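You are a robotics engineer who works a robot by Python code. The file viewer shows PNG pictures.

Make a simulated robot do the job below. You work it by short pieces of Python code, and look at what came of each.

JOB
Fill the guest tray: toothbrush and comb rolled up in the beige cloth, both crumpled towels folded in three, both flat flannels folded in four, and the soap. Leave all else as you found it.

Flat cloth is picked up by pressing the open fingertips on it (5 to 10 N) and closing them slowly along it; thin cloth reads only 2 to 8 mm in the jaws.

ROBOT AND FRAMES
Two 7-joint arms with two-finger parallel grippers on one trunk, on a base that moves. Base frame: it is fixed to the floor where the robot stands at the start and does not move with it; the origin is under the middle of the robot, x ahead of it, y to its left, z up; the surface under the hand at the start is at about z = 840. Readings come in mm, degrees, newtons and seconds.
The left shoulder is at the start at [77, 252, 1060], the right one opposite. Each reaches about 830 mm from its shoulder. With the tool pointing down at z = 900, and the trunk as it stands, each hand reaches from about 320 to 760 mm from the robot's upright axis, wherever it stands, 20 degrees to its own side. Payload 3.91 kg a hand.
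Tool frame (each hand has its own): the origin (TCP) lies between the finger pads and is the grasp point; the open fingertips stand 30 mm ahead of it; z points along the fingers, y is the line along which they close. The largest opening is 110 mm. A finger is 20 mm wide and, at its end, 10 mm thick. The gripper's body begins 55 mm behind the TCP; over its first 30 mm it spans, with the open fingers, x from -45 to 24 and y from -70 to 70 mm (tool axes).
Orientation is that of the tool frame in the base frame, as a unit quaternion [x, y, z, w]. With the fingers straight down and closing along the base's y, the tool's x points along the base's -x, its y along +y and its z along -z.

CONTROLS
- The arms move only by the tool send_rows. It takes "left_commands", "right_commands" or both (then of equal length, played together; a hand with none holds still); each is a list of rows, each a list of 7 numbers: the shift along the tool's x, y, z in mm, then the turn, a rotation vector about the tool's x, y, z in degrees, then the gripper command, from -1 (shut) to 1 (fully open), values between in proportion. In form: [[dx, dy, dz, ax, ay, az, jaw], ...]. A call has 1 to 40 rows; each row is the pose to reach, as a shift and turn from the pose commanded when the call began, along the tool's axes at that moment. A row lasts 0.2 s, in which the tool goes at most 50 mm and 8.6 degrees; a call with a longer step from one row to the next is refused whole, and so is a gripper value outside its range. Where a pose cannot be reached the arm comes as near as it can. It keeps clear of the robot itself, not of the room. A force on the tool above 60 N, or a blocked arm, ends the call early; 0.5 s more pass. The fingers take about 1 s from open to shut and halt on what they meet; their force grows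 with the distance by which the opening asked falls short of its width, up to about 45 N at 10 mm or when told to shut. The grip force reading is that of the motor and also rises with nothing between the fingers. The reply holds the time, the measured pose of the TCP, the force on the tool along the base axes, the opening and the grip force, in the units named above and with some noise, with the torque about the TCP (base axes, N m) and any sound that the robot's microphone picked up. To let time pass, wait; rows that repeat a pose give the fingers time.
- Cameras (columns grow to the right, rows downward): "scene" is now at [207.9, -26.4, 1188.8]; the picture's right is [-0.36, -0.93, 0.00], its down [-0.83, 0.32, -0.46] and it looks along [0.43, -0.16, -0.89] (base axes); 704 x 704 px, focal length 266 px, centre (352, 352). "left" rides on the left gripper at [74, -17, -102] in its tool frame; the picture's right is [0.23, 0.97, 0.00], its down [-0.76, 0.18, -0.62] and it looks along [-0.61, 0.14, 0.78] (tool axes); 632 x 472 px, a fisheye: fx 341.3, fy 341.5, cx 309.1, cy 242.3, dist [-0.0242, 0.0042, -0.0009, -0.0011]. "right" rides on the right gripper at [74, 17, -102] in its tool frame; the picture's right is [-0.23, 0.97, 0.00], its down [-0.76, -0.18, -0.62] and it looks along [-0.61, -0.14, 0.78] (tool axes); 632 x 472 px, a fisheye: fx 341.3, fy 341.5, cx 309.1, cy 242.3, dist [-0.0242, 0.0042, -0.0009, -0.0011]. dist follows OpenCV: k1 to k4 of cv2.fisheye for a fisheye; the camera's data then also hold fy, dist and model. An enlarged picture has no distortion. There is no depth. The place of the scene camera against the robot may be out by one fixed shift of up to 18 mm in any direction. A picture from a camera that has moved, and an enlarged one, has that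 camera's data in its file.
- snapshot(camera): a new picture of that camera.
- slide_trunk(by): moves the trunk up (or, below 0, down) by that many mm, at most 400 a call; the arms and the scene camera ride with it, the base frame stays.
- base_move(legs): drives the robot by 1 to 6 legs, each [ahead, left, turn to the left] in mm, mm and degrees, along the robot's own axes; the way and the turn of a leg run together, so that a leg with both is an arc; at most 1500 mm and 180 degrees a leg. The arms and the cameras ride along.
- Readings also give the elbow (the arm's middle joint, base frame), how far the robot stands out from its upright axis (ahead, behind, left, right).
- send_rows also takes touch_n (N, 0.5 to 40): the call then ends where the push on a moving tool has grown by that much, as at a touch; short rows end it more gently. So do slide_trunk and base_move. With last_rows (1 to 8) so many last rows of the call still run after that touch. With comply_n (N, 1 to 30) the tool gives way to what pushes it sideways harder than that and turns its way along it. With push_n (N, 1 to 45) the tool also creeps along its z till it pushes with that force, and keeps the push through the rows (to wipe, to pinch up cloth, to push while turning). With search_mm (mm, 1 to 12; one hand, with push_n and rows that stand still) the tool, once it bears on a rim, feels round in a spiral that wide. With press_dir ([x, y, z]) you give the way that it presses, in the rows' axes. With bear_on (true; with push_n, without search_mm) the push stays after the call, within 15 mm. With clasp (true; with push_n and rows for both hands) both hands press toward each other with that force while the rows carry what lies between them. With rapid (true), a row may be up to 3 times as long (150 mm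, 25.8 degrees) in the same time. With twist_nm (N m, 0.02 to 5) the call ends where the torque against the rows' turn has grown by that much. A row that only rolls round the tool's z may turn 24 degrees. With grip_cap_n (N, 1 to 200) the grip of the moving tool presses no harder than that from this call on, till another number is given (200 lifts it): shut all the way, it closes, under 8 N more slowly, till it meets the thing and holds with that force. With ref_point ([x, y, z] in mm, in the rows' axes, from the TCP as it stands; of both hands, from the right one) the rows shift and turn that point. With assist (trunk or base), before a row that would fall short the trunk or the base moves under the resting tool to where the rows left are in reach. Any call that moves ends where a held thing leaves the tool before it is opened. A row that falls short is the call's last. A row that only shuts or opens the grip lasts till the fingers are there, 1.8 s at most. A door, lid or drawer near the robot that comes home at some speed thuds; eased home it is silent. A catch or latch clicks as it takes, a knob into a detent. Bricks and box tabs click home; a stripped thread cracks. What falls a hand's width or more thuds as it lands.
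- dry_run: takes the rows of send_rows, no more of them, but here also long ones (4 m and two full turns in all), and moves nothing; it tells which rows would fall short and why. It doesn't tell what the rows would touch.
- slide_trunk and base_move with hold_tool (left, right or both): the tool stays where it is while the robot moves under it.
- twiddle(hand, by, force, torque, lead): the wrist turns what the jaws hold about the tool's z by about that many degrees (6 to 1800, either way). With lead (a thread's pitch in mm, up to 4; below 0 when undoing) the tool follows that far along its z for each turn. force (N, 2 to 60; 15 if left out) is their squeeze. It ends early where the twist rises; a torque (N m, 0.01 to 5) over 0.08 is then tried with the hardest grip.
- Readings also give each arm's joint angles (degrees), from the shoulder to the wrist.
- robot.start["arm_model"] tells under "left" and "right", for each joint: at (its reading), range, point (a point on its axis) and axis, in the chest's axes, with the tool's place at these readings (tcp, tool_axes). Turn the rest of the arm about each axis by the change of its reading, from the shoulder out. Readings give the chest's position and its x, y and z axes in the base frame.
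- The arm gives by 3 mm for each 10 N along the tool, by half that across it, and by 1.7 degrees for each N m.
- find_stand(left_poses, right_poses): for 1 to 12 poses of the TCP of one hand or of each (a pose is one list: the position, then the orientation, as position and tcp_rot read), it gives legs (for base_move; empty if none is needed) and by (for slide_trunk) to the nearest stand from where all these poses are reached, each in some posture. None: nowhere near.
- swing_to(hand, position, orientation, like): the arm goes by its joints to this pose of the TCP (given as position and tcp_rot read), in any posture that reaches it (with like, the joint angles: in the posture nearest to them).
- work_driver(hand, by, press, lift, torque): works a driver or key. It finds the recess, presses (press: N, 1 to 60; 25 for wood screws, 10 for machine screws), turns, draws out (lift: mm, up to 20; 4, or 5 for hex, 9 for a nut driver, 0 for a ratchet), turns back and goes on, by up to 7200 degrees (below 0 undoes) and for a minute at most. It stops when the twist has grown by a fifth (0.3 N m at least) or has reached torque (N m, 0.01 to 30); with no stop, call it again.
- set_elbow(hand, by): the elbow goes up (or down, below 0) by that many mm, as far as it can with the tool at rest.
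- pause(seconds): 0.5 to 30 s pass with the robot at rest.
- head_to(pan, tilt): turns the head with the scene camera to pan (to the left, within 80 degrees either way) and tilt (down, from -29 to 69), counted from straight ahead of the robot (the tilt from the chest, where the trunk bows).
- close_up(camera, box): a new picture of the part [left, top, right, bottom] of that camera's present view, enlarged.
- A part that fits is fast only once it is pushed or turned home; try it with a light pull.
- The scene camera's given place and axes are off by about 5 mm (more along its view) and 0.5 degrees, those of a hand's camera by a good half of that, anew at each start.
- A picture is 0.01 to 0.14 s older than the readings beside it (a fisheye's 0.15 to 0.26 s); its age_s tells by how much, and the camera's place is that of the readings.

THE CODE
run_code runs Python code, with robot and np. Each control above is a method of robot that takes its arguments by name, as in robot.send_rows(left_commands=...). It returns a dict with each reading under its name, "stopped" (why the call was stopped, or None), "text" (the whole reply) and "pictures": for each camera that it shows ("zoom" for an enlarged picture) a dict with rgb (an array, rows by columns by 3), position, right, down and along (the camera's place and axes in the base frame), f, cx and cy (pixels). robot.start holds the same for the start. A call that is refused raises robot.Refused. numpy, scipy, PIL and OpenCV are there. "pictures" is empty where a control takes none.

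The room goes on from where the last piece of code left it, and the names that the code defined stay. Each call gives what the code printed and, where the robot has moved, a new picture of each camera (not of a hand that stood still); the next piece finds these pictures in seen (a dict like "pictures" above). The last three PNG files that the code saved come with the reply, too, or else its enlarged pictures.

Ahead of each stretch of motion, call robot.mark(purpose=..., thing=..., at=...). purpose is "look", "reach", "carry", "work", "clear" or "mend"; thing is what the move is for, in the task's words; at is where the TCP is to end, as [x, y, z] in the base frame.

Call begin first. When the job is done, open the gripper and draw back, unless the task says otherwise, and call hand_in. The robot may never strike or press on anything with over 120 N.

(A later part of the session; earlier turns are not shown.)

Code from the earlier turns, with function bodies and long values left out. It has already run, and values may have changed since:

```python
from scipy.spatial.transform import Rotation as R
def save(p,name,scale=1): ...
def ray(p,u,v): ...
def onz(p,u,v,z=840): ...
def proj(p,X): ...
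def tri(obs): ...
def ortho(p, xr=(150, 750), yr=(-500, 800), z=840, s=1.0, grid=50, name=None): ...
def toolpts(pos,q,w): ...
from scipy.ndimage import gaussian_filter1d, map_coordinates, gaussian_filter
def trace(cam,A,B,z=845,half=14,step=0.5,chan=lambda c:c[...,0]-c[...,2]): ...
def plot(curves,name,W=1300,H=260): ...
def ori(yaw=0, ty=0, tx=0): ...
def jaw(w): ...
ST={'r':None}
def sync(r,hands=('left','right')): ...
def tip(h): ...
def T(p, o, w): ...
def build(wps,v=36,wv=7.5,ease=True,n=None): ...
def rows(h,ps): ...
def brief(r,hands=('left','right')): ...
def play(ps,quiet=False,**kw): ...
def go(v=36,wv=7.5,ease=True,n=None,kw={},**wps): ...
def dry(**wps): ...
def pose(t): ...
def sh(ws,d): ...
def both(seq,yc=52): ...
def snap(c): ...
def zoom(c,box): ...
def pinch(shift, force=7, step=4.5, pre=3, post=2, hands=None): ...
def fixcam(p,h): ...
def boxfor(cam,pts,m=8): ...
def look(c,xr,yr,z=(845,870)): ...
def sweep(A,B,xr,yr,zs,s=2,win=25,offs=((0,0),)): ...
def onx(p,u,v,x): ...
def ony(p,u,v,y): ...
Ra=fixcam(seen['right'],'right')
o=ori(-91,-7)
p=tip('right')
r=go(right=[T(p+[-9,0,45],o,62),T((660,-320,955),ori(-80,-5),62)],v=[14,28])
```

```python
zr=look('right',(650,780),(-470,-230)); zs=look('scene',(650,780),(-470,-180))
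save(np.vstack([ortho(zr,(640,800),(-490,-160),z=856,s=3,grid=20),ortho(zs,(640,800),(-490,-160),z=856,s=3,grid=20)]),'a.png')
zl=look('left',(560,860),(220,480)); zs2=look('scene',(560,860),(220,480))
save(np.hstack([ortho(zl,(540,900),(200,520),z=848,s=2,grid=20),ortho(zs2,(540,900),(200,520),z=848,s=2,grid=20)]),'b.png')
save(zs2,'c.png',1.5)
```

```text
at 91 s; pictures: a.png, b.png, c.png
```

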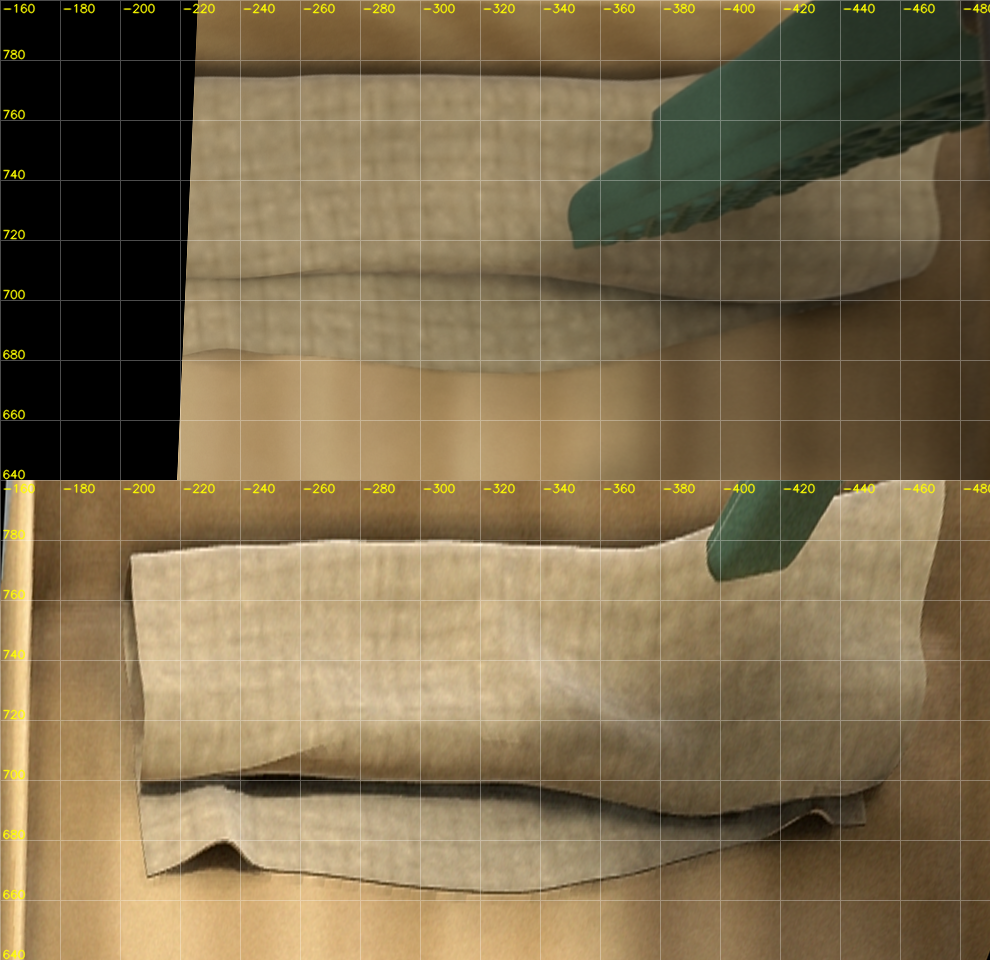

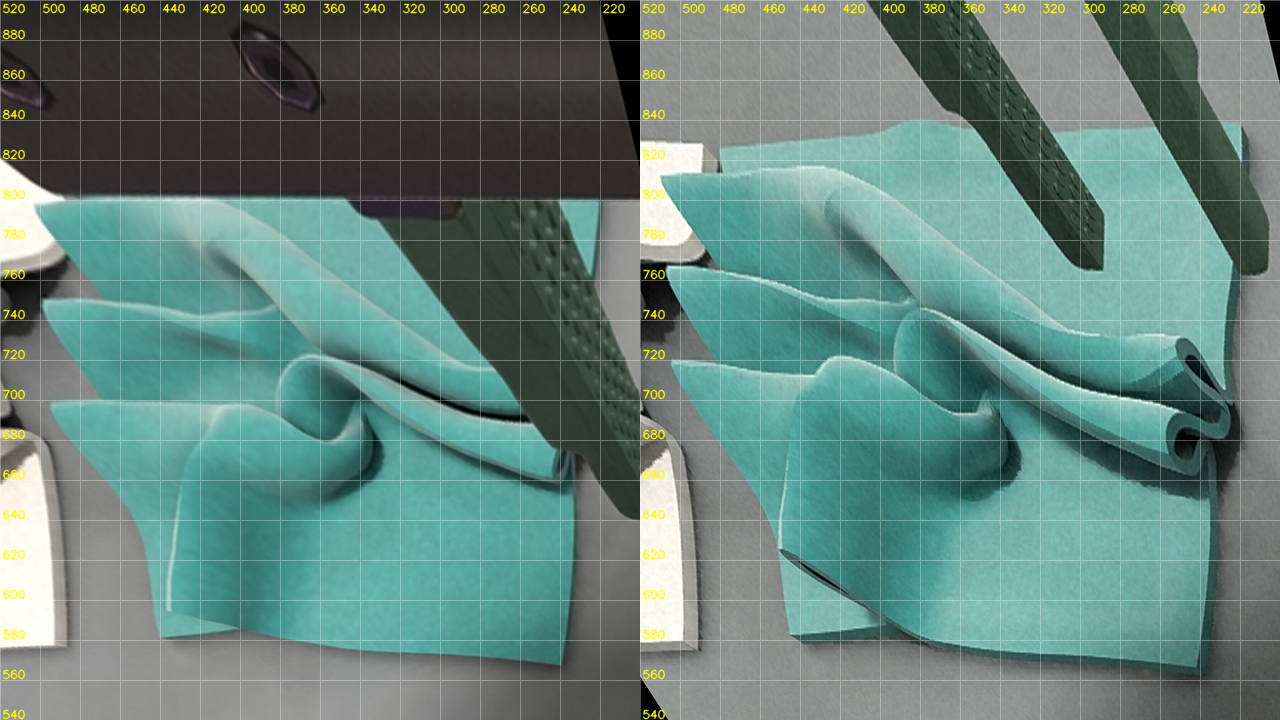

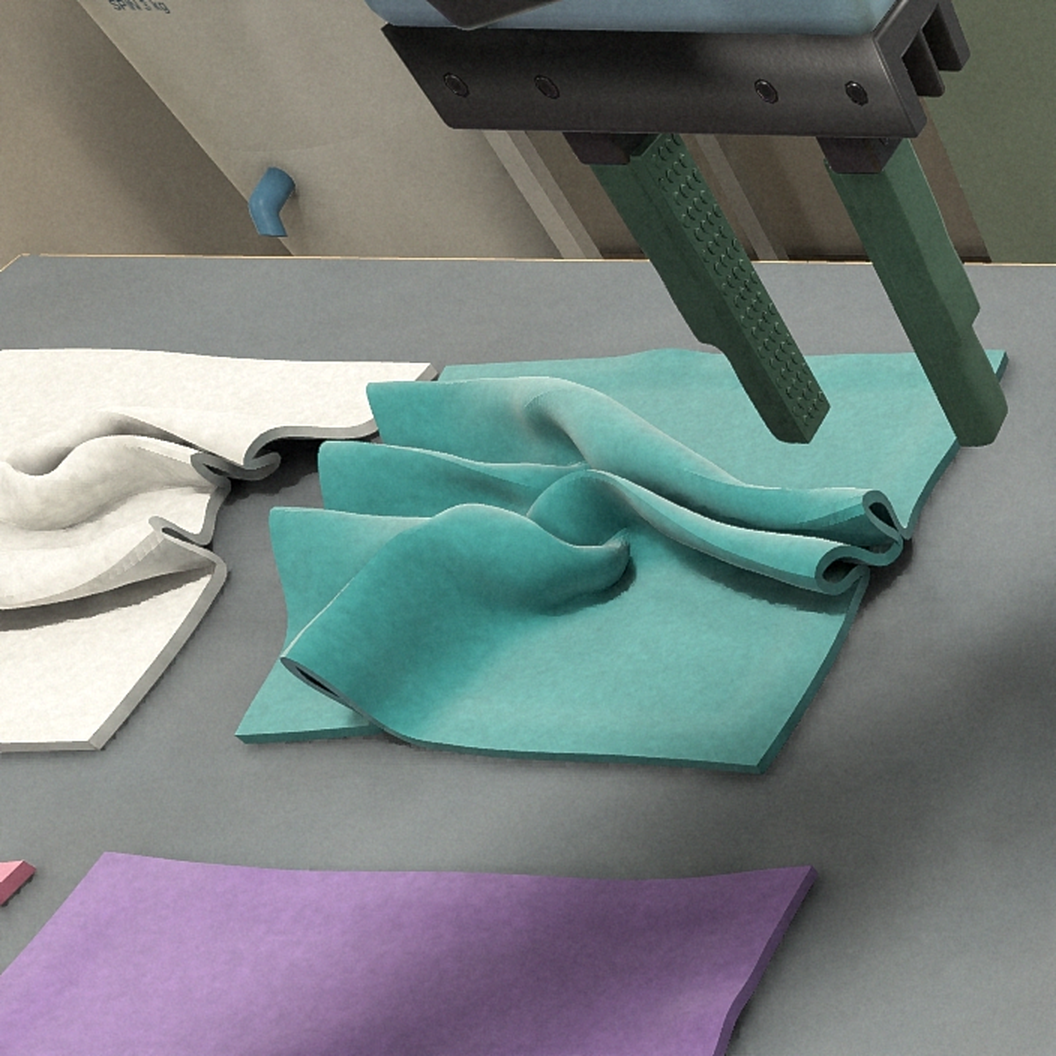

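```python
save(zoom('scene',[385,190,445,250]),'a.png',1.2)
save(zoom('scene',[480,180,545,245]),'b.png',1.2)
save(zoom('right',[300,0,480,280]),'c.png',1.5)
```

```text
at 91 s; pictures: a.png, b.png, c.png
```

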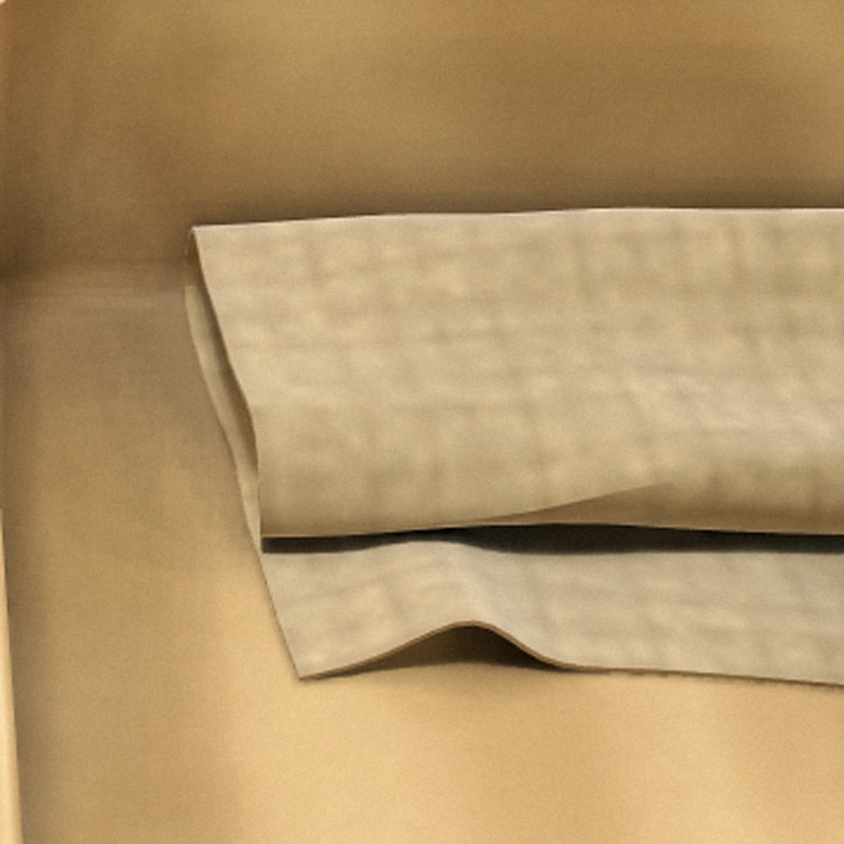

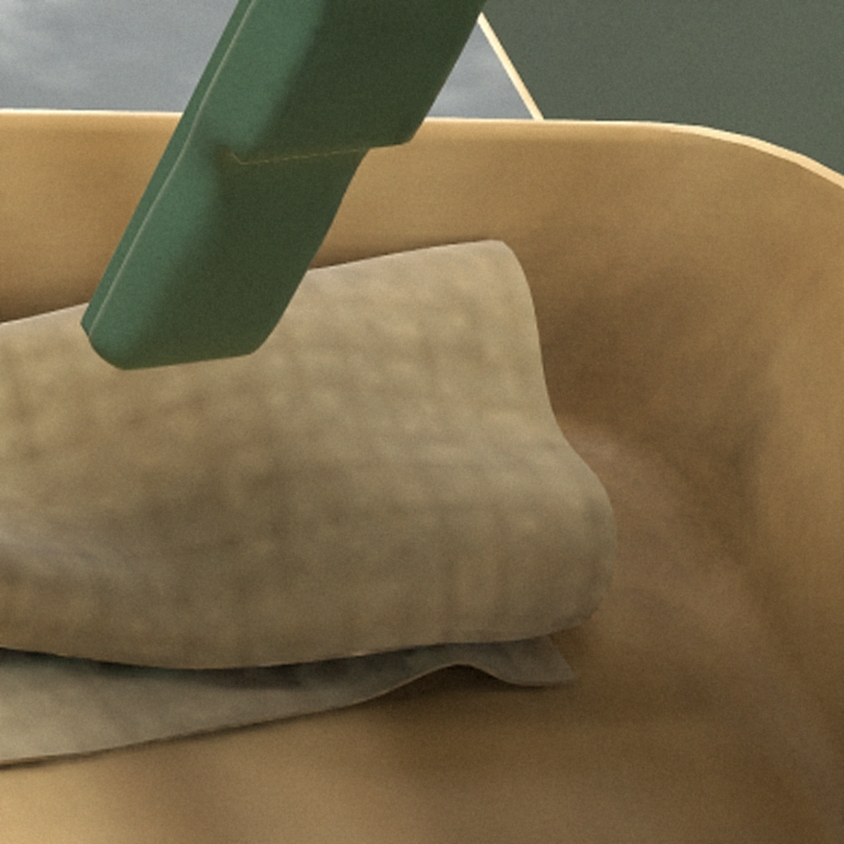

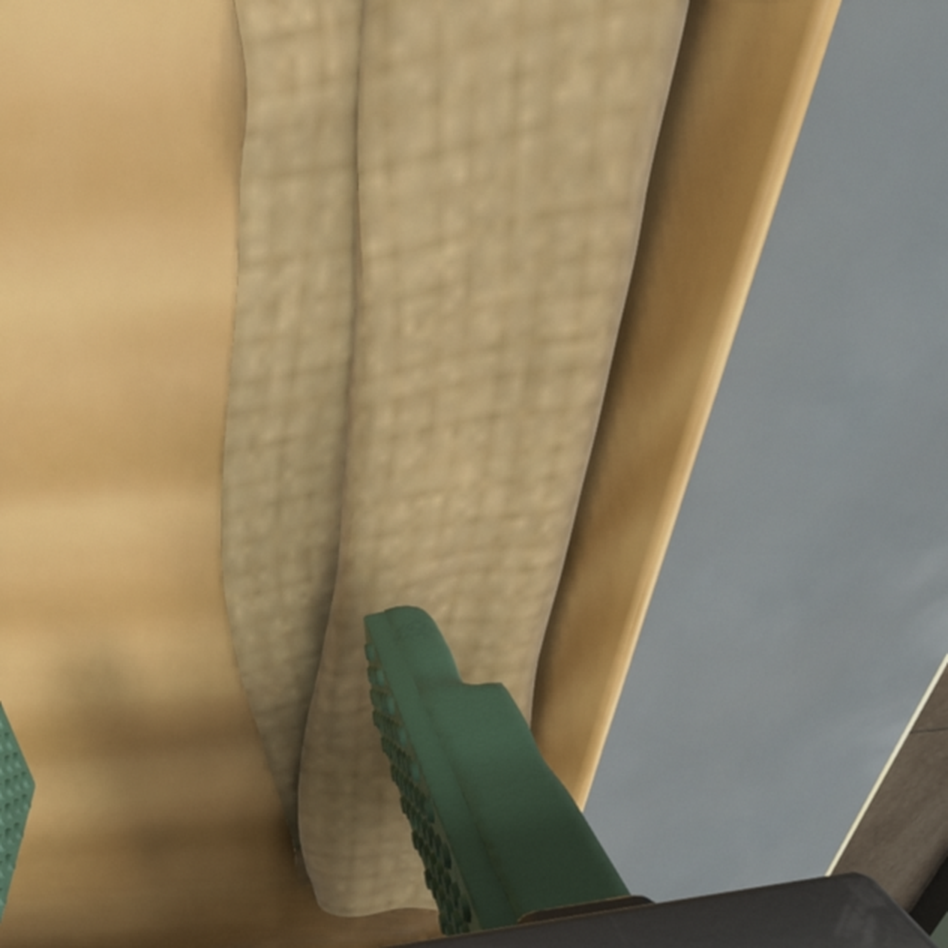

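```python
zs=zoom('scene',[400,175,518,265])
xr,yr=(660,790),(-350,-230)
best=None
for dx in range(-14,3,2):
  for dy in range(-10,11,2):
    a=ortho(zr,(683,703),(-335,-245),852,2,0).astype(np.float32).mean(2); b=ortho(zs,(683+dx,703+dx),(-335+dy,-245+dy),852,2,0).astype(np.float32).mean(2)
    a=gaussian_filter(a,1)-gaussian_filter(a,4); b=gaussian_filter(b,1)-gaussian_filter(b,4)
    c=(a*b).mean()/a.std()/b.std()
    if best is None or c>best[0]: best=(c,dx,dy)
print(best)
print('rear silhouette', [tri([(zr,*proj(zr,(775,y,856))),(zs,*proj(zs,(779,y2,856)))]) for y,y2 in((-260,-266),(-320,-326))])
Z,C=sweep(zr,zs,xr,yr,np.arange(846,890,1.),win=21,offs=[(best[1],best[2]+d) for d in(-1,0,1)])
for y in (-250,-280,-310,-335):
    c=int((yr[1]-y)*2); print(y,' '.join(f"{x}:{Z[int((xr[1]-x)*2),c]:.0f}({C[int((xr[1]-x)*2),c]:.1f})" for x in range(684,776,7)))
```

```text
(np.float32(0.48564023), -8, 2)
rear silhouette [(array([ 771.23147134, -261.59334081,  861.40927584]), [2.111493171323845, 2.1114931713238185]), (array([ 772.35387598, -320.96122424,  860.06736674]), [2.2903792004668597, 2.290379200466901])]
-250 684:853(0.5) 691:853(0.4) 698:853(0.8) 705:853(0.6) 712:864(0.8) 719:866(0.8) 726:867(0.9) 733:867(0.8) 740:868(0.8) 747:869(0.7) 754:871(0.9) 761:868(0.8) 768:867(0.9) 775:867(1.0)
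-280 684:852(0.6) 691:853(0.8) 698:852(0.8) 705:853(0.7) 712:859(0.6) 719:865(0.8) 726:864(0.6) 733:863(0.8) 740:865(0.9) 747:865(0.7) 754:869(0.8) 761:868(0.7) 768:867(0.9) 775:867(1.0)
-310 684:852(0.8) 691:852(0.9) 698:852(0.8) 705:854(0.8) 712:854(0.8) 719:865(0.8) 726:865(0.8) 733:864(0.8) 740:866(0.8) 747:867(0.8) 754:870(0.8) 761:868(0.6) 768:867(0.9) 775:867(1.0)
-335 684:852(0.8) 691:851(0.8) 698:851(0.8) 705:854(0.7) 712:854(0.7) 719:866(0.9) 726:866(0.8) 733:865(0.7) 740:865(0.7) 747:866(0.9) 754:868(0.8) 761:868(0.6) 768:866(0.9) 775:867(1.0)
at 91 s; pictures: 173_zoom.png
```

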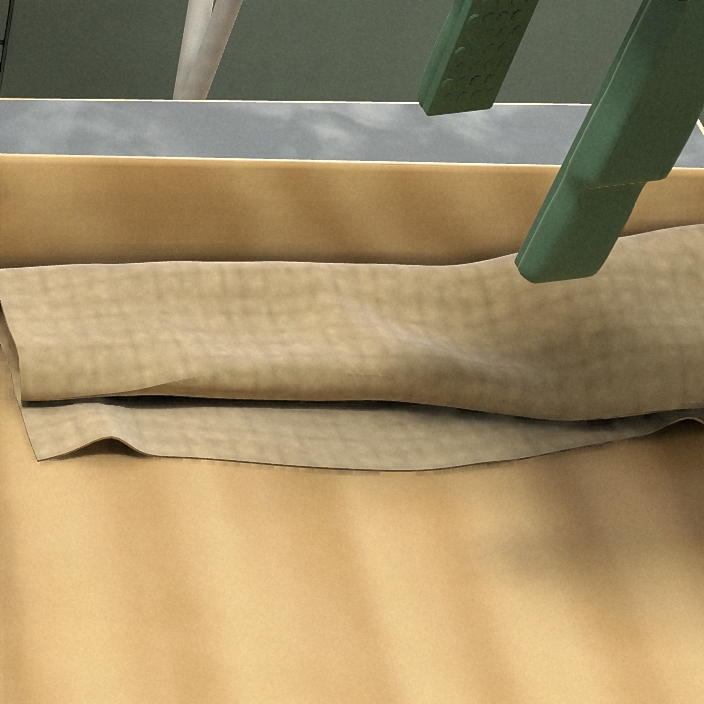

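```python
robot.mark(purpose='work',thing='rolled beige cloth',at=[672,-328,891])
o=ori(-91,-7)
go(right=[T((705,-327,905),o,74),T((714,-328,874),o,74)],v=[26,14],kw=dict(quiet=True))
r=go(right=[T((714,-328,855),o,74)],v=2.5,ease=False,kw=dict(touch_n=1.2))
p=tip('right')
r=go(right=[T(p+[-3,0,-0.8],o,74),T(p+[-42,0,-0.8],o,74)],v=[3,7])
save(zoom('scene',[390,150,620,300]),'a.png',1.4)
```

```text
right tcp [710.3, -328.3, 889.5] tip [ 713.9 -328.3  859.7] F [0.1, 0.4, 0.9] w 74.8 gf 0.1 j [126.8, 18.4, -100.2, 43.9, -83.5, 81.0, -63.9]
t 95.2 stopped stopped in row 8 (right hand): the force on the tool changed by as much as was asked; the commanded pose now lies on the row's line, as far along as the tool got base [-2.2, -100.1, -0.1] chest [55.2, -101.0, 1076.6] ["right joints allow a turn about the tool's z of: [240.0, -100.0]", "stopped in row 8 (right hand): the force on the tool changed by as much as was asked; the commanded pose now lies on the row's line, as far along as the tool got"]
right tcp [667.8, -328.5, 888.3] tip [ 671.5 -328.6  858.5] F [-0.4, -0.1, 0.2] w 74.8 gf 0.1 j [128.8, 27.9, -101.0, 64.4, -85.4, 79.9, -52.8]
t 97.1 stopped None base [-2.2, -100.1, -0.1] chest [55.2, -101.0, 1076.6] ["right joints allow a turn about the tool's z of: [220.0, -110.0]"]
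at 97 s; pictures: scene, right, a.png
```

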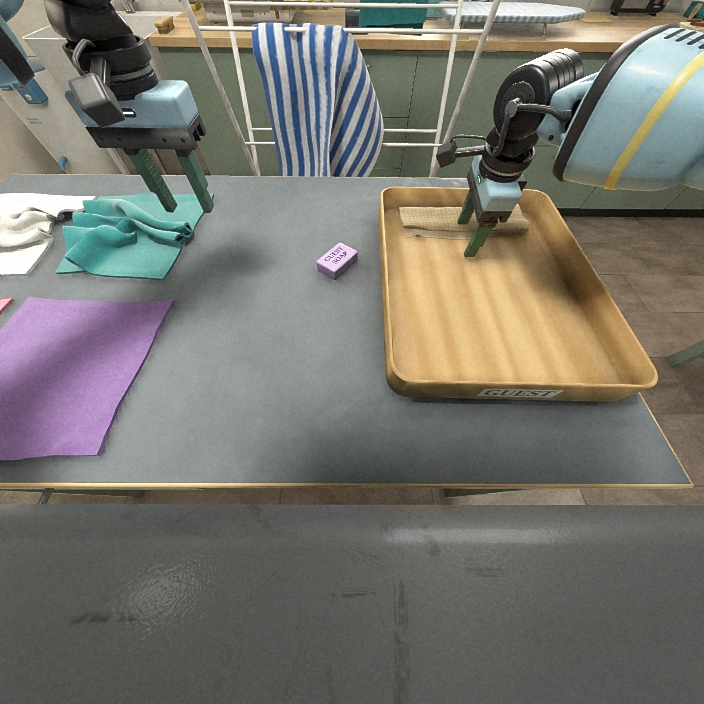

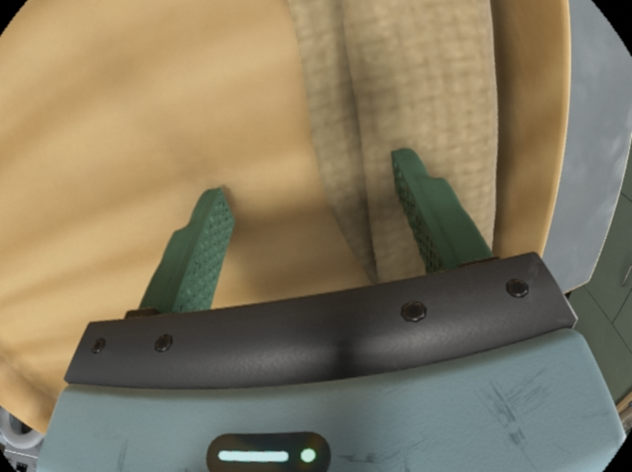

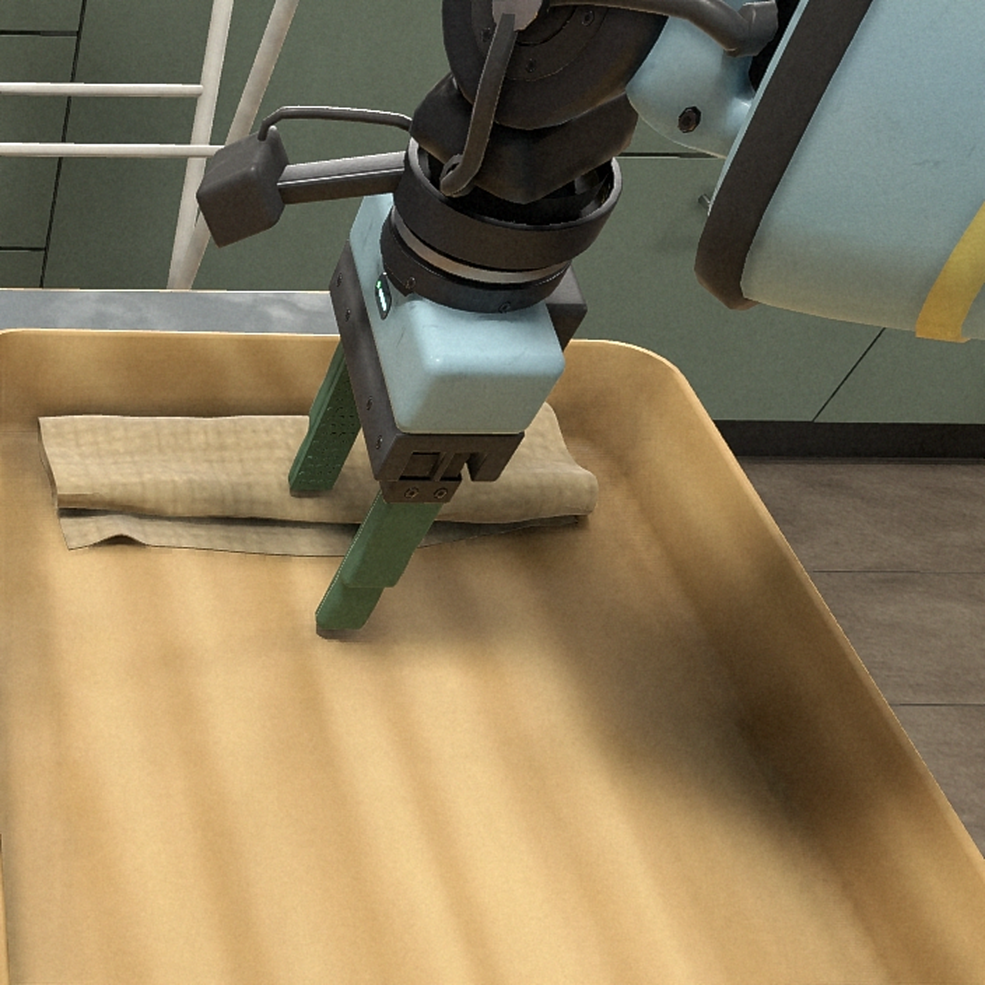

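```python
zr=look('right',(660,790),(-400,-260)); zs=look('scene',(650,780),(-470,-180))
save(np.vstack([ortho(zr,(640,800),(-490,-160),z=860,s=3,grid=10),ortho(zs,(640,800),(-490,-160),z=856,s=3,grid=20)]),'a.png')
Ra=fixcam(snap('right'),'right')
print('rim inner',[onz(Ra,u,v,895).round(0) for u,v in[(566,60),(560,140)]])
```

```text
rim inner [array([ 779., -280.,  895.]), array([ 777., -314.,  895.])]
at 97 s; pictures: a.png
```

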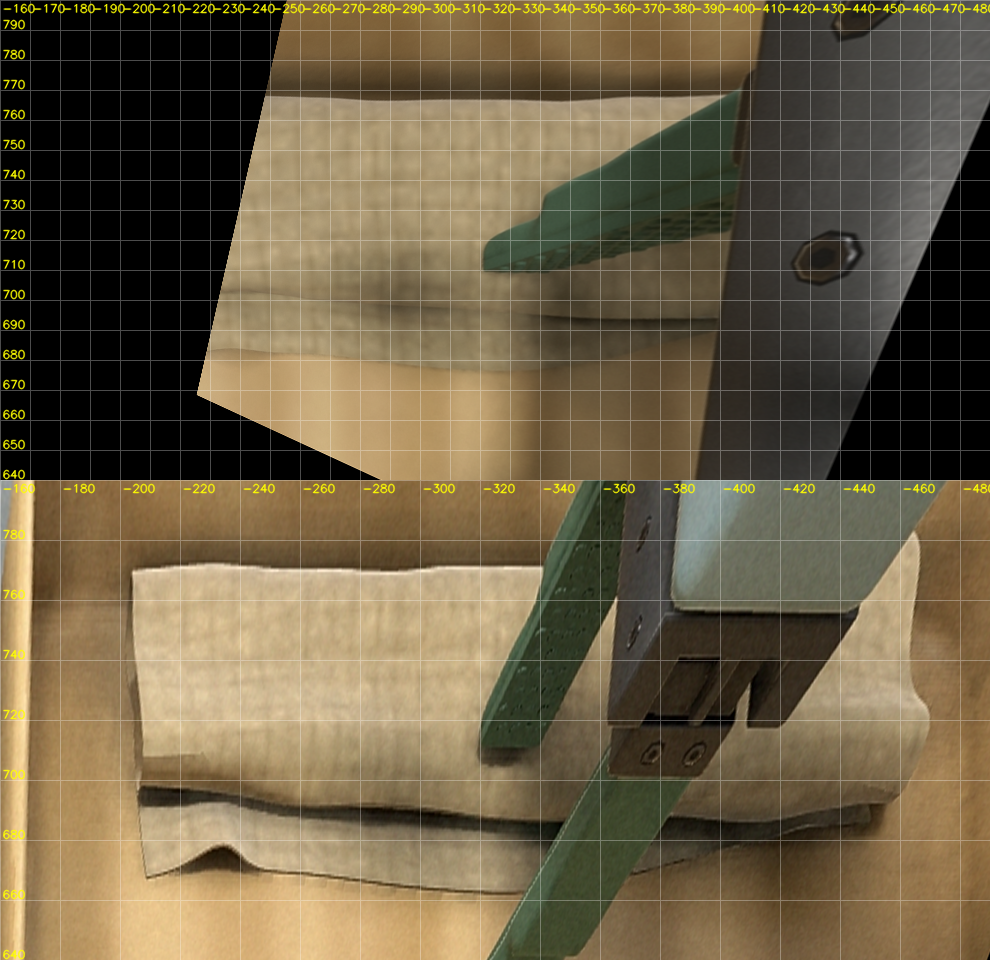

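```python
zs=zoom('scene',[395,175,513,265])
xr,yr=(680,790),(-320,-240)
Z,C=sweep(zr,zs,xr,yr,np.arange(848,880,.5),win=17,offs=[(-8,2+d) for d in(-1,0,1)])
for y in (-262,-275,-290,-305):
    c=int((yr[1]-y)*2); print(y,' '.join(f"{x}:{Z[int((xr[1]-x)*2),c]:.0f}({C[int((xr[1]-x)*2),c]:.1f})" for x in range(695,772,5)))
save(zoom('right',[330,0,520,200]),'a.png',1.4)
oR=lambda t:ori(-90,t)
dry(right=[T((716,-350,880),oR(-10),80),T((690,-340,1000),oR(-20),20),T((560,-150,1030),oR(-85),20),T((560,-150,1030),oR(-85),20),T((560,-150,1030),oR(-85),20),T((490,-150,1030),oR(-85),70)],
    left=[T((580,130,1000),oR(0),60),T((570,60,1060),oR(0),60),T((555,-30,1100),oR(8),60),T((555,-95,1090),oR(8),60),T((550,-95,1010),oR(8),60),T((550,-95,1010),oR(8),0)])
```

```text
-262 695:852(0.6) 700:852(0.7) 705:852(0.7) 710:866(0.9) 715:866(0.9) 720:866(0.8) 725:866(0.8) 730:866(0.9) 735:867(0.8) 740:869(0.9) 745:870(0.9) 750:868(0.7) 755:848(0.5) 760:864(1.0) 765:864(0.9) 770:864(1.0)
-275 695:852(0.7) 700:857(0.4) 705:862(0.8) 710:863(0.9) 715:864(0.9) 720:864(0.8) 725:864(0.8) 730:864(0.9) 735:866(0.8) 740:868(0.8) 745:868(0.9) 750:868(0.7) 755:860(0.7) 760:865(0.9) 765:865(1.0) 770:864(1.0)
-290 695:856(0.7) 700:855(0.7) 705:860(0.8) 710:878(0.7) 715:862(0.7) 720:862(0.8) 725:855(0.7) 730:864(0.8) 735:865(0.9) 740:867(0.8) 745:868(0.9) 750:868(0.7) 755:866(0.7) 760:865(1.0) 765:865(1.0) 770:864(1.0)
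-305 695:865(0.7) 700:855(0.8) 705:860(0.8) 710:861(0.8) 715:862(0.8) 720:863(0.8) 725:863(0.8) 730:864(0.8) 735:866(0.8) 740:866(0.6) 745:868(0.8) 750:852(0.7) 755:868(0.8) 760:866(0.9) 765:866(0.9) 770:864(1.0)
every row is in reach
at 97 s; pictures: scene, a.png
```

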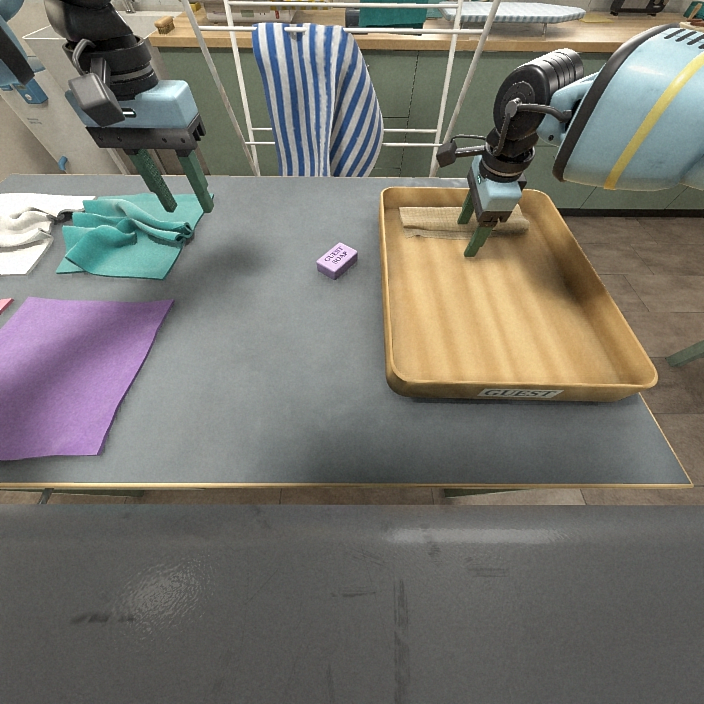

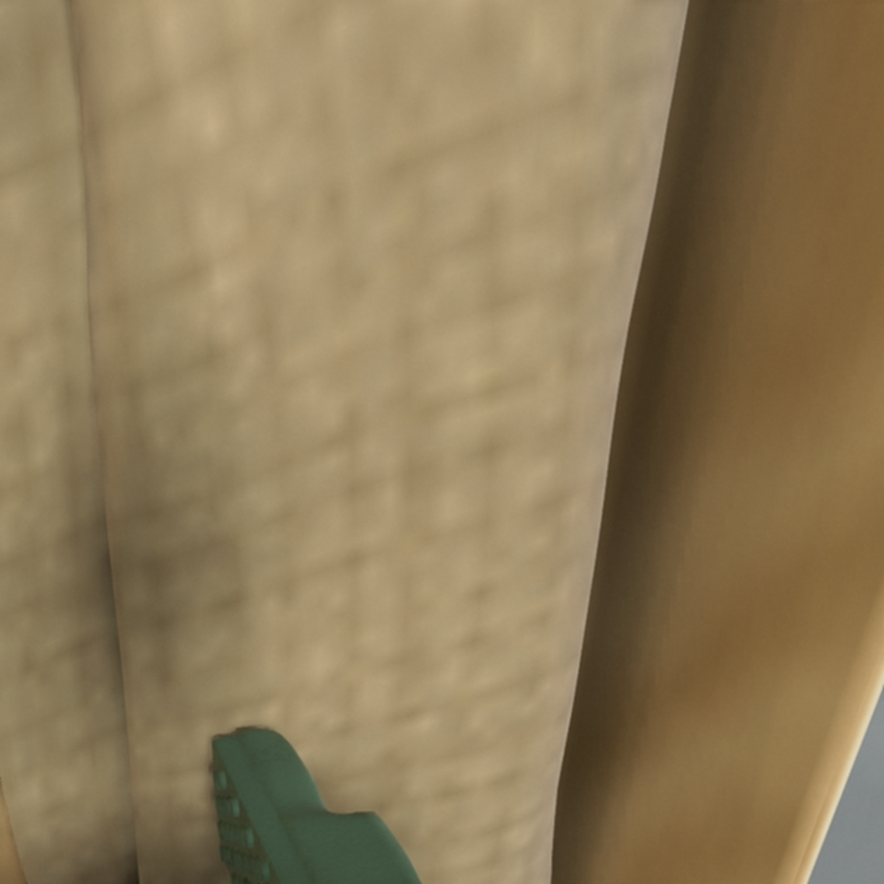

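```python
for t in (0,-2,-3,-4,-5):
    print(t); dry(right=[T((720,-352,880),ori(-91,t),68),T((723,-352,856),ori(-91,t),68),T((733,-352,855),ori(-91,t),46)])
am=robot.start['arm_model']
def fk(h,q):
    m=am[h]; Rm=np.eye(3); t=np.zeros(3); pts=[]
    for i in range(7):
        p=np.array(m['point'][i]); pts.append(Rm@p+t)
        Ri=R.from_rotvec(np.array(m['axis'][i])/np.linalg.norm(m['axis'][i])*np.radians(q[i]-m['at'][i])).as_matrix()
        t=t+Rm@(p-Ri@p); Rm=Rm@Ri
    return Rm@np.array(m['tcp'])+t,Rm@np.array(m['tool_axes']).T,pts
for j4 in (2,10,20,30,40,60,144):
    q=list(am['right']['at']); q[3]=j4; _,_,pts=fk('right',q); print(j4,np.linalg.norm(pts[5]-pts[1]).round(1))
print(ST['r']['chest axes'],ST['r']['trunk travel left (down, up)'],ST['r']['stands out'])
```

```text
0
right hand would fall short: row 1, 2, 3 (row 1: the arm is stretched; short by 5.0 mm and 1.0 degrees; no clear posture reaches the last pose from here; it does with the base 100.0 mm ahead and 0.0 to the left; it does with the tool turned by [21.0, -22.0, 0.0] degrees about the base axes; with assist the robot looks for a place from which the rows are in reach)
-2
right hand would fall short: row 3 (row 3: the arm is stretched; short by 11.0 mm and 0.0 degrees; the last pose is in reach with the trunk moved by -100.0 mm; with assist the robot looks for a place from which the rows are in reach)
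-3
right hand would fall short: row 3 (row 3: the arm is stretched; short by 7.0 mm and 0.0 degrees; the last pose is in reach with the trunk moved by -100.0 mm; with assist the robot looks for a place from which the rows are in reach)
-4
right hand would fall short: row 3 (row 3: the arm is stretched; short by 3.0 mm and 0.0 degrees; the last pose is in reach with the trunk moved by -50.0 mm; with assist the robot looks for a place from which the rows are in reach)
-5
every row is in reach
2 640.9
10 642.8
20 640.7
30 633.7
40 622.0
60 584.4
144 256.1
[[0.8478, -0.0003, -0.5302], [0.0003, 1.0, 0.0], [0.5302, -0.0002, 0.8478]] [-329.0, 185.0] [720.0, 310.0, 490.0, 460.0]
at 97 s; pictures: scene
```

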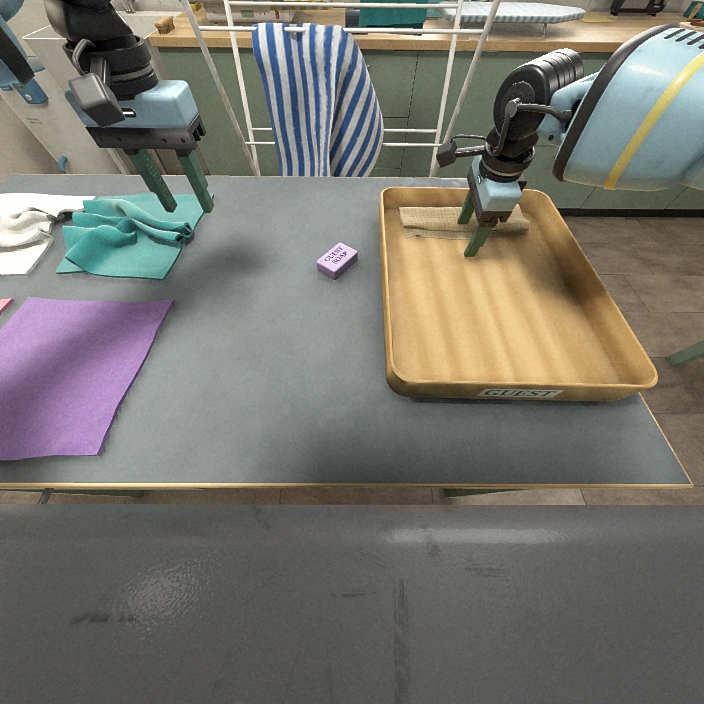

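```python
robot.mark(purpose='reach',thing='rolled beige cloth',at=[722,-350,885])
o=ori(-91,-2.5)
go(right=[T((680,-331,878),ori(-91,-6),72),T((716,-347,884),o,68),T((722,-350,872),o,68)],v=[14,20,10],kw=dict(quiet=True))
r=go(right=[T((722,-350,855),o,68)],v=3,ease=False,kw=dict(touch_n=2.5))
save(zoom('right',[200,60,480,300]),'a.png',1.3)
```

```text
right tcp [721.4, -350.4, 892.1] tip [ 722.6 -350.2  862.1] F [0.1, 0.2, 0.8] w 68.0 gf 0.4 j [124.7, 8.1, -98.7, 17.4, -81.3, 87.6, -79.9]
t 100.6 stopped stopped in row 6 (right hand): the force on the tool changed by as much as was asked; the commanded pose now lies on the row's line, as far along as the tool got base [-2.2, -100.1, -0.1] chest [55.1, -101.0, 1076.6] ["right joints allow a turn about the tool's z of: [260.0, -90.0]", "stopped in row 6 (right hand): the force on the tool changed by as much as was asked; the commanded pose now lies on the row's line, as far along as the tool got"]
at 101 s; pictures: scene, right, a.png
```

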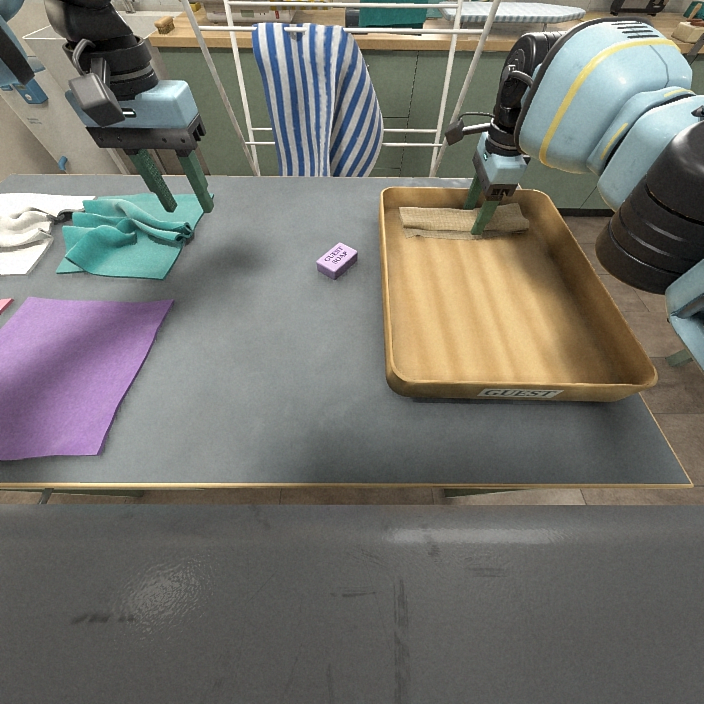

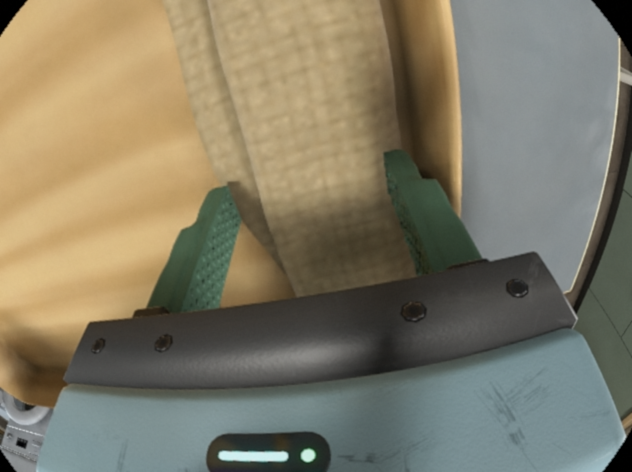

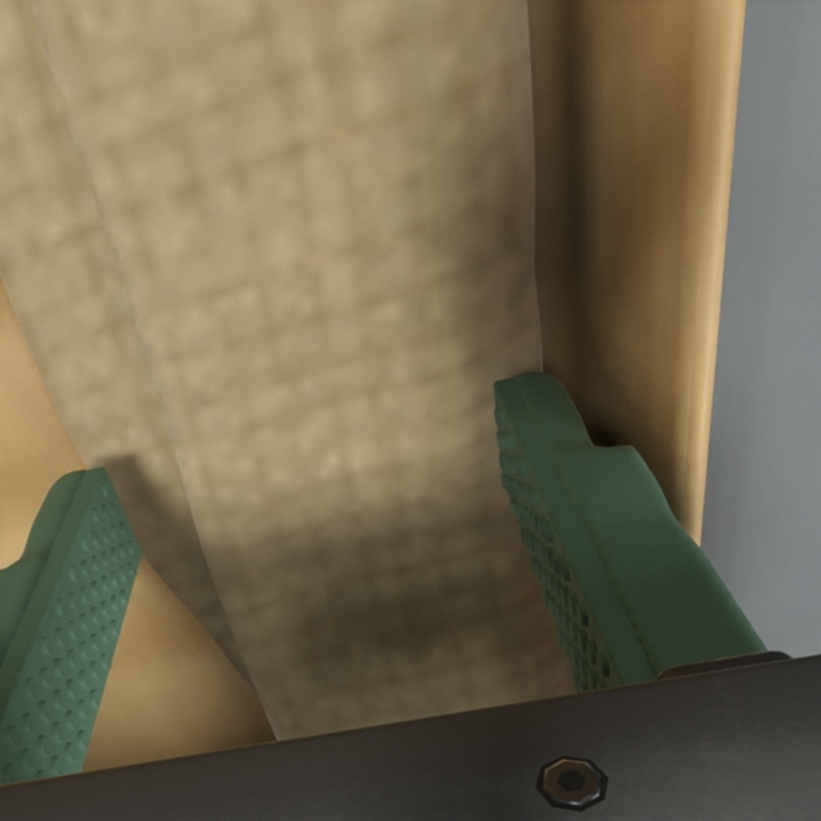

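```python
za=zoom('right',[200,60,480,300]); p=snap('right'); za=dict(za); za['position']=za['position']+1.8*p['down']
print('rim in',[onz(za,u/1.3,v/1.3,895).round(1) for u,v in[(712,100),(700,300),(685,480)]],'rim out',[onz(za,u/1.3,v/1.3,895).round(1) for u,v in[(738,100),(722,300),(705,480)]])
print('floor line',[onz(za,u/1.3,v/1.3,852).round(1) for u,v in[(577,100),(585,300)]])
print('ledge',ony(za,635/1.3,447/1.3,-340).round(1),'tip out',ony(za,548/1.3,375/1.3,-340).round(1),'tip in',ony(za,495/1.3,382/1.3,-340).round(1))
zr=look('right',(690,780),(-380,-280))
xr,yr=(690,780),(-345,-280)
zs=zoom('scene',[395,175,513,265])
Z,C=sweep(zr,zs,xr,yr,np.arange(848,880,.5),win=17,offs=[(-8,2+d) for d in(-1,0,1)])
for y in (-295,-305,-315,-325):
    c=int((yr[1]-y)*2); print(y,' '.join(f"{x}:{Z[int((xr[1]-x)*2),c]:.0f}({C[int((xr[1]-x)*2),c]:.1f})" for x in range(715,772,4)))
```

```text
rim in [array([ 778.1, -300.9,  895. ]), array([ 777.6, -322.6,  895. ]), array([ 776.6, -348.2,  895. ])] rim out [array([ 780.8, -301.6,  895. ]), array([ 780.3, -323.3,  895. ]), array([ 779.4, -349. ,  895. ])]
floor line [array([ 776.3, -305.1,  852. ]), array([ 776.1, -335.9,  852. ])]
ledge [ 769.1 -340.   896.5] tip out [ 764.9 -340.   868.6] tip in [ 756.8 -340.   866.3]
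-295 715:861(0.9) 719:861(0.8) 723:862(0.8) 727:862(0.9) 731:862(0.9) 735:863(0.8) 739:864(0.8) 743:865(0.8) 747:865(0.8) 751:866(0.8) 755:878(0.5) 759:860(0.4) 763:860(0.9) 767:860(0.8) 771:860(0.6)
-305 715:861(0.9) 719:862(0.9) 723:862(0.9) 727:862(0.8) 731:863(0.8) 735:863(0.8) 739:864(0.8) 743:865(0.7) 747:866(0.8) 751:866(0.8) 755:868(0.5) 759:868(0.4) 763:860(0.8) 767:861(0.9) 771:860(0.6)
-315 715:861(0.9) 719:862(0.9) 723:862(0.9) 727:862(0.8) 731:864(0.9) 735:864(0.8) 739:864(0.9) 743:866(0.9) 747:866(0.9) 751:858(0.6) 755:860(0.5) 759:860(0.6) 763:860(0.8) 767:860(0.9) 771:860(0.5)
-325 715:861(0.8) 719:862(0.8) 723:862(0.8) 727:862(0.7) 731:862(0.8) 735:863(0.7) 739:864(0.8) 743:865(0.9) 747:866(0.7) 751:858(0.5) 755:862(0.3) 759:867(0.4) 763:860(0.5) 767:860(0.7) 771:860(0.6)
at 101 s; pictures: 198_zoom.png, 201_zoom.png, 202_zoom.png
```

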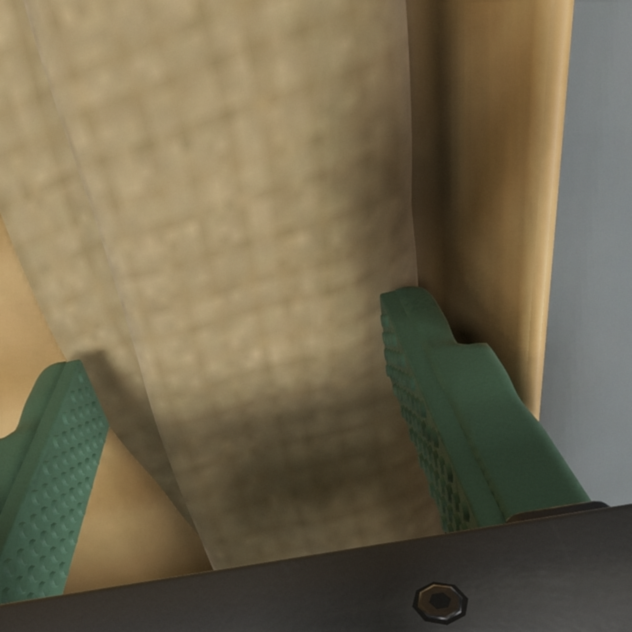

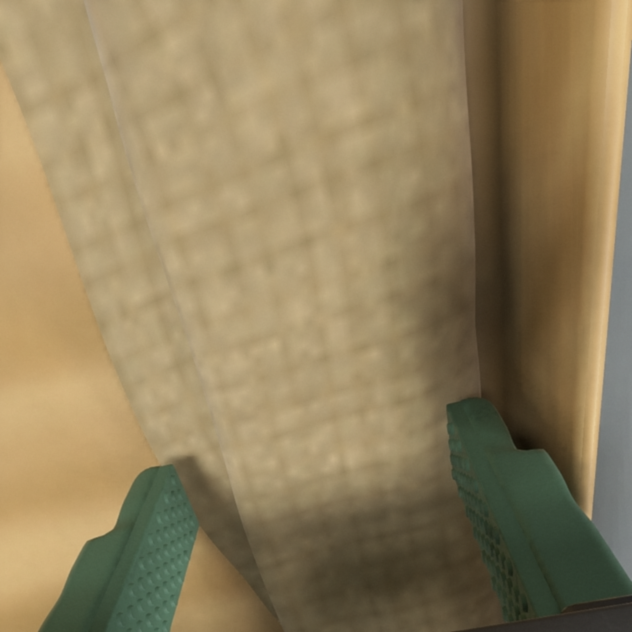

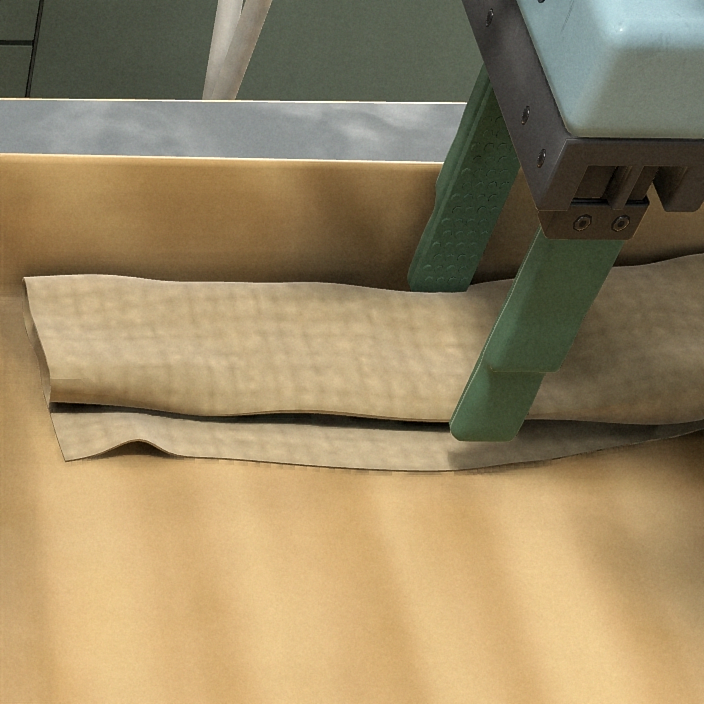

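```python
o=ori(-91,-2.5)
go(right=[T((722.4,-350,865),o,79)],n=2,ease=False,kw=dict(quiet=True))
r=go(right=[T((722.4,-350,855),o,79)],v=2.5,ease=False,kw=dict(touch_n=3))
save(zoom('right',[200,60,480,300]),'a.png',1.3)
```

```text
right tcp [720.6, -349.5, 888.4] tip [ 721.9 -349.6  858.4] F [-0.6, 0.5, 0.5] w 79.0 gf 0.0 j [124.6, 9.0, -99.0, 19.8, -81.7, 87.2, -78.4]
t 102.8 stopped stopped in row 4 (right hand): the force on the tool changed by as much as was asked; the commanded pose now lies on the row's line, as far along as the tool got base [-2.1, -100.1, -0.1] chest [55.2, -101.0, 1076.6] ["right joints allow a turn about the tool's z of: [260.0, -90.0]", "stopped in row 4 (right hand): the force on the tool changed by as much as was asked; the commanded pose now lies on the row's line, as far along as the tool got"]
at 103 s; pictures: scene, right, a.png
```

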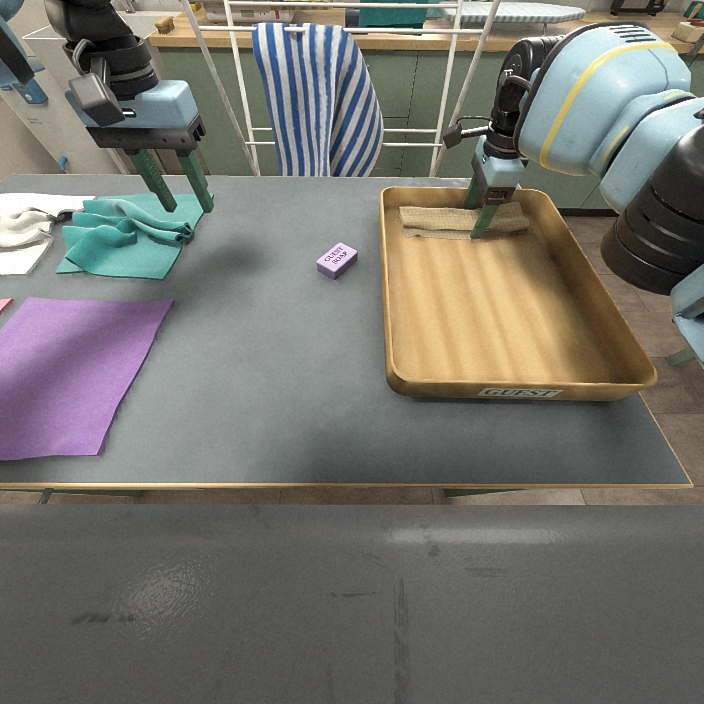

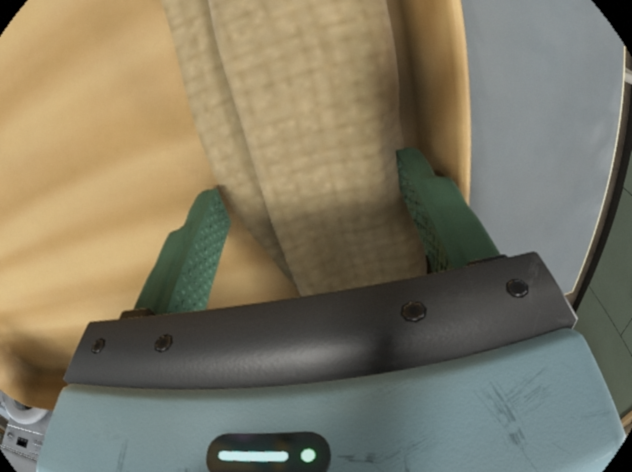

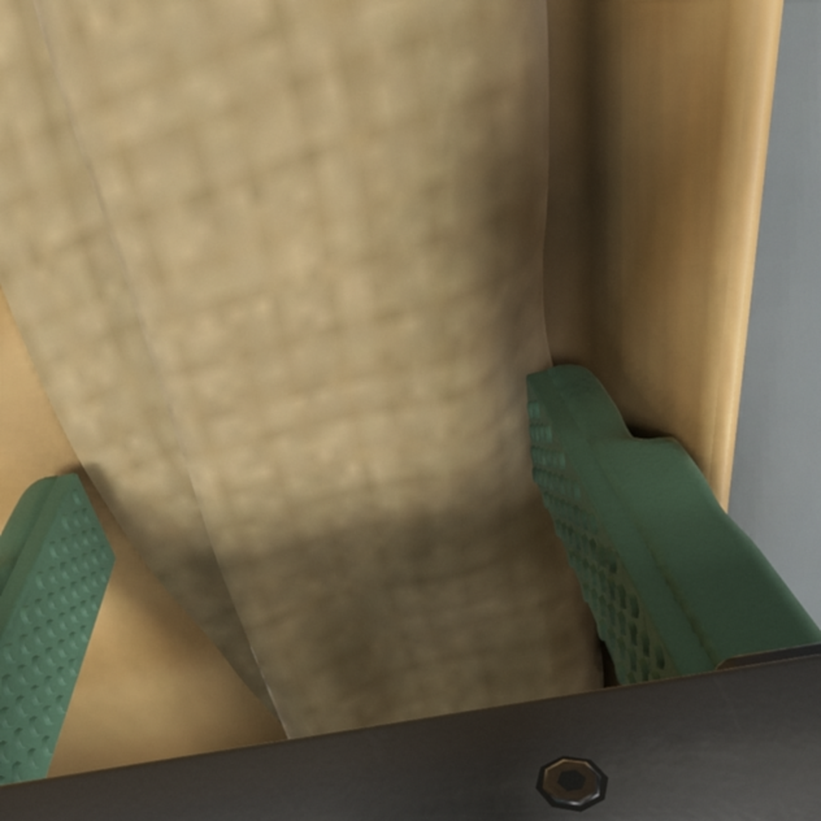

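```python
o=ori(-91,-2.5)
r=go(right=[T((722,-350,856.5),o,50)],n=5,ease=False,kw=dict(grip_cap_n=16))
r=go(right=[T((722,-350,856.5),o,20)],n=1,ease=False,kw=dict(quiet=True))
r=go(right=[T((722,-350,856.5),o,20)],n=1,ease=False)
save(zoom('right',[170,30,470,300]),'a.png',1.3)
save(zoom('scene',[390,150,620,300]),'b.png',1.4)
```

```text
right tcp [720.6, -350.3, 886.7] tip [ 722.  -350.4  856.7] F [0.1, 0.0, 0.6] w 49.3 gf 1.2 j [124.6, 10.0, -99.0, 21.7, -81.8, 86.6, -77.6]
t 104.9 stopped None base [-2.2, -100.1, -0.1] chest [55.2, -101.1, 1076.6] ["right joints allow a turn about the tool's z of: [260.0, -90.0]"]
right tcp [720.3, -350.4, 890.1] tip [ 721.8 -350.3  860.1] F [2.1, 1.2, 5.9] w 28.9 gf 4.1 j [124.8, 10.3, -98.7, 22.0, -81.6, 86.7, -77.7]
t 107.0 stopped None base [-2.1, -100.1, -0.1] chest [54.9, -100.8, 1076.6] ["right joints allow a turn about the tool's z of: [260.0, -90.0]"]
at 108 s; pictures: scene, right, a.png, b.png
```

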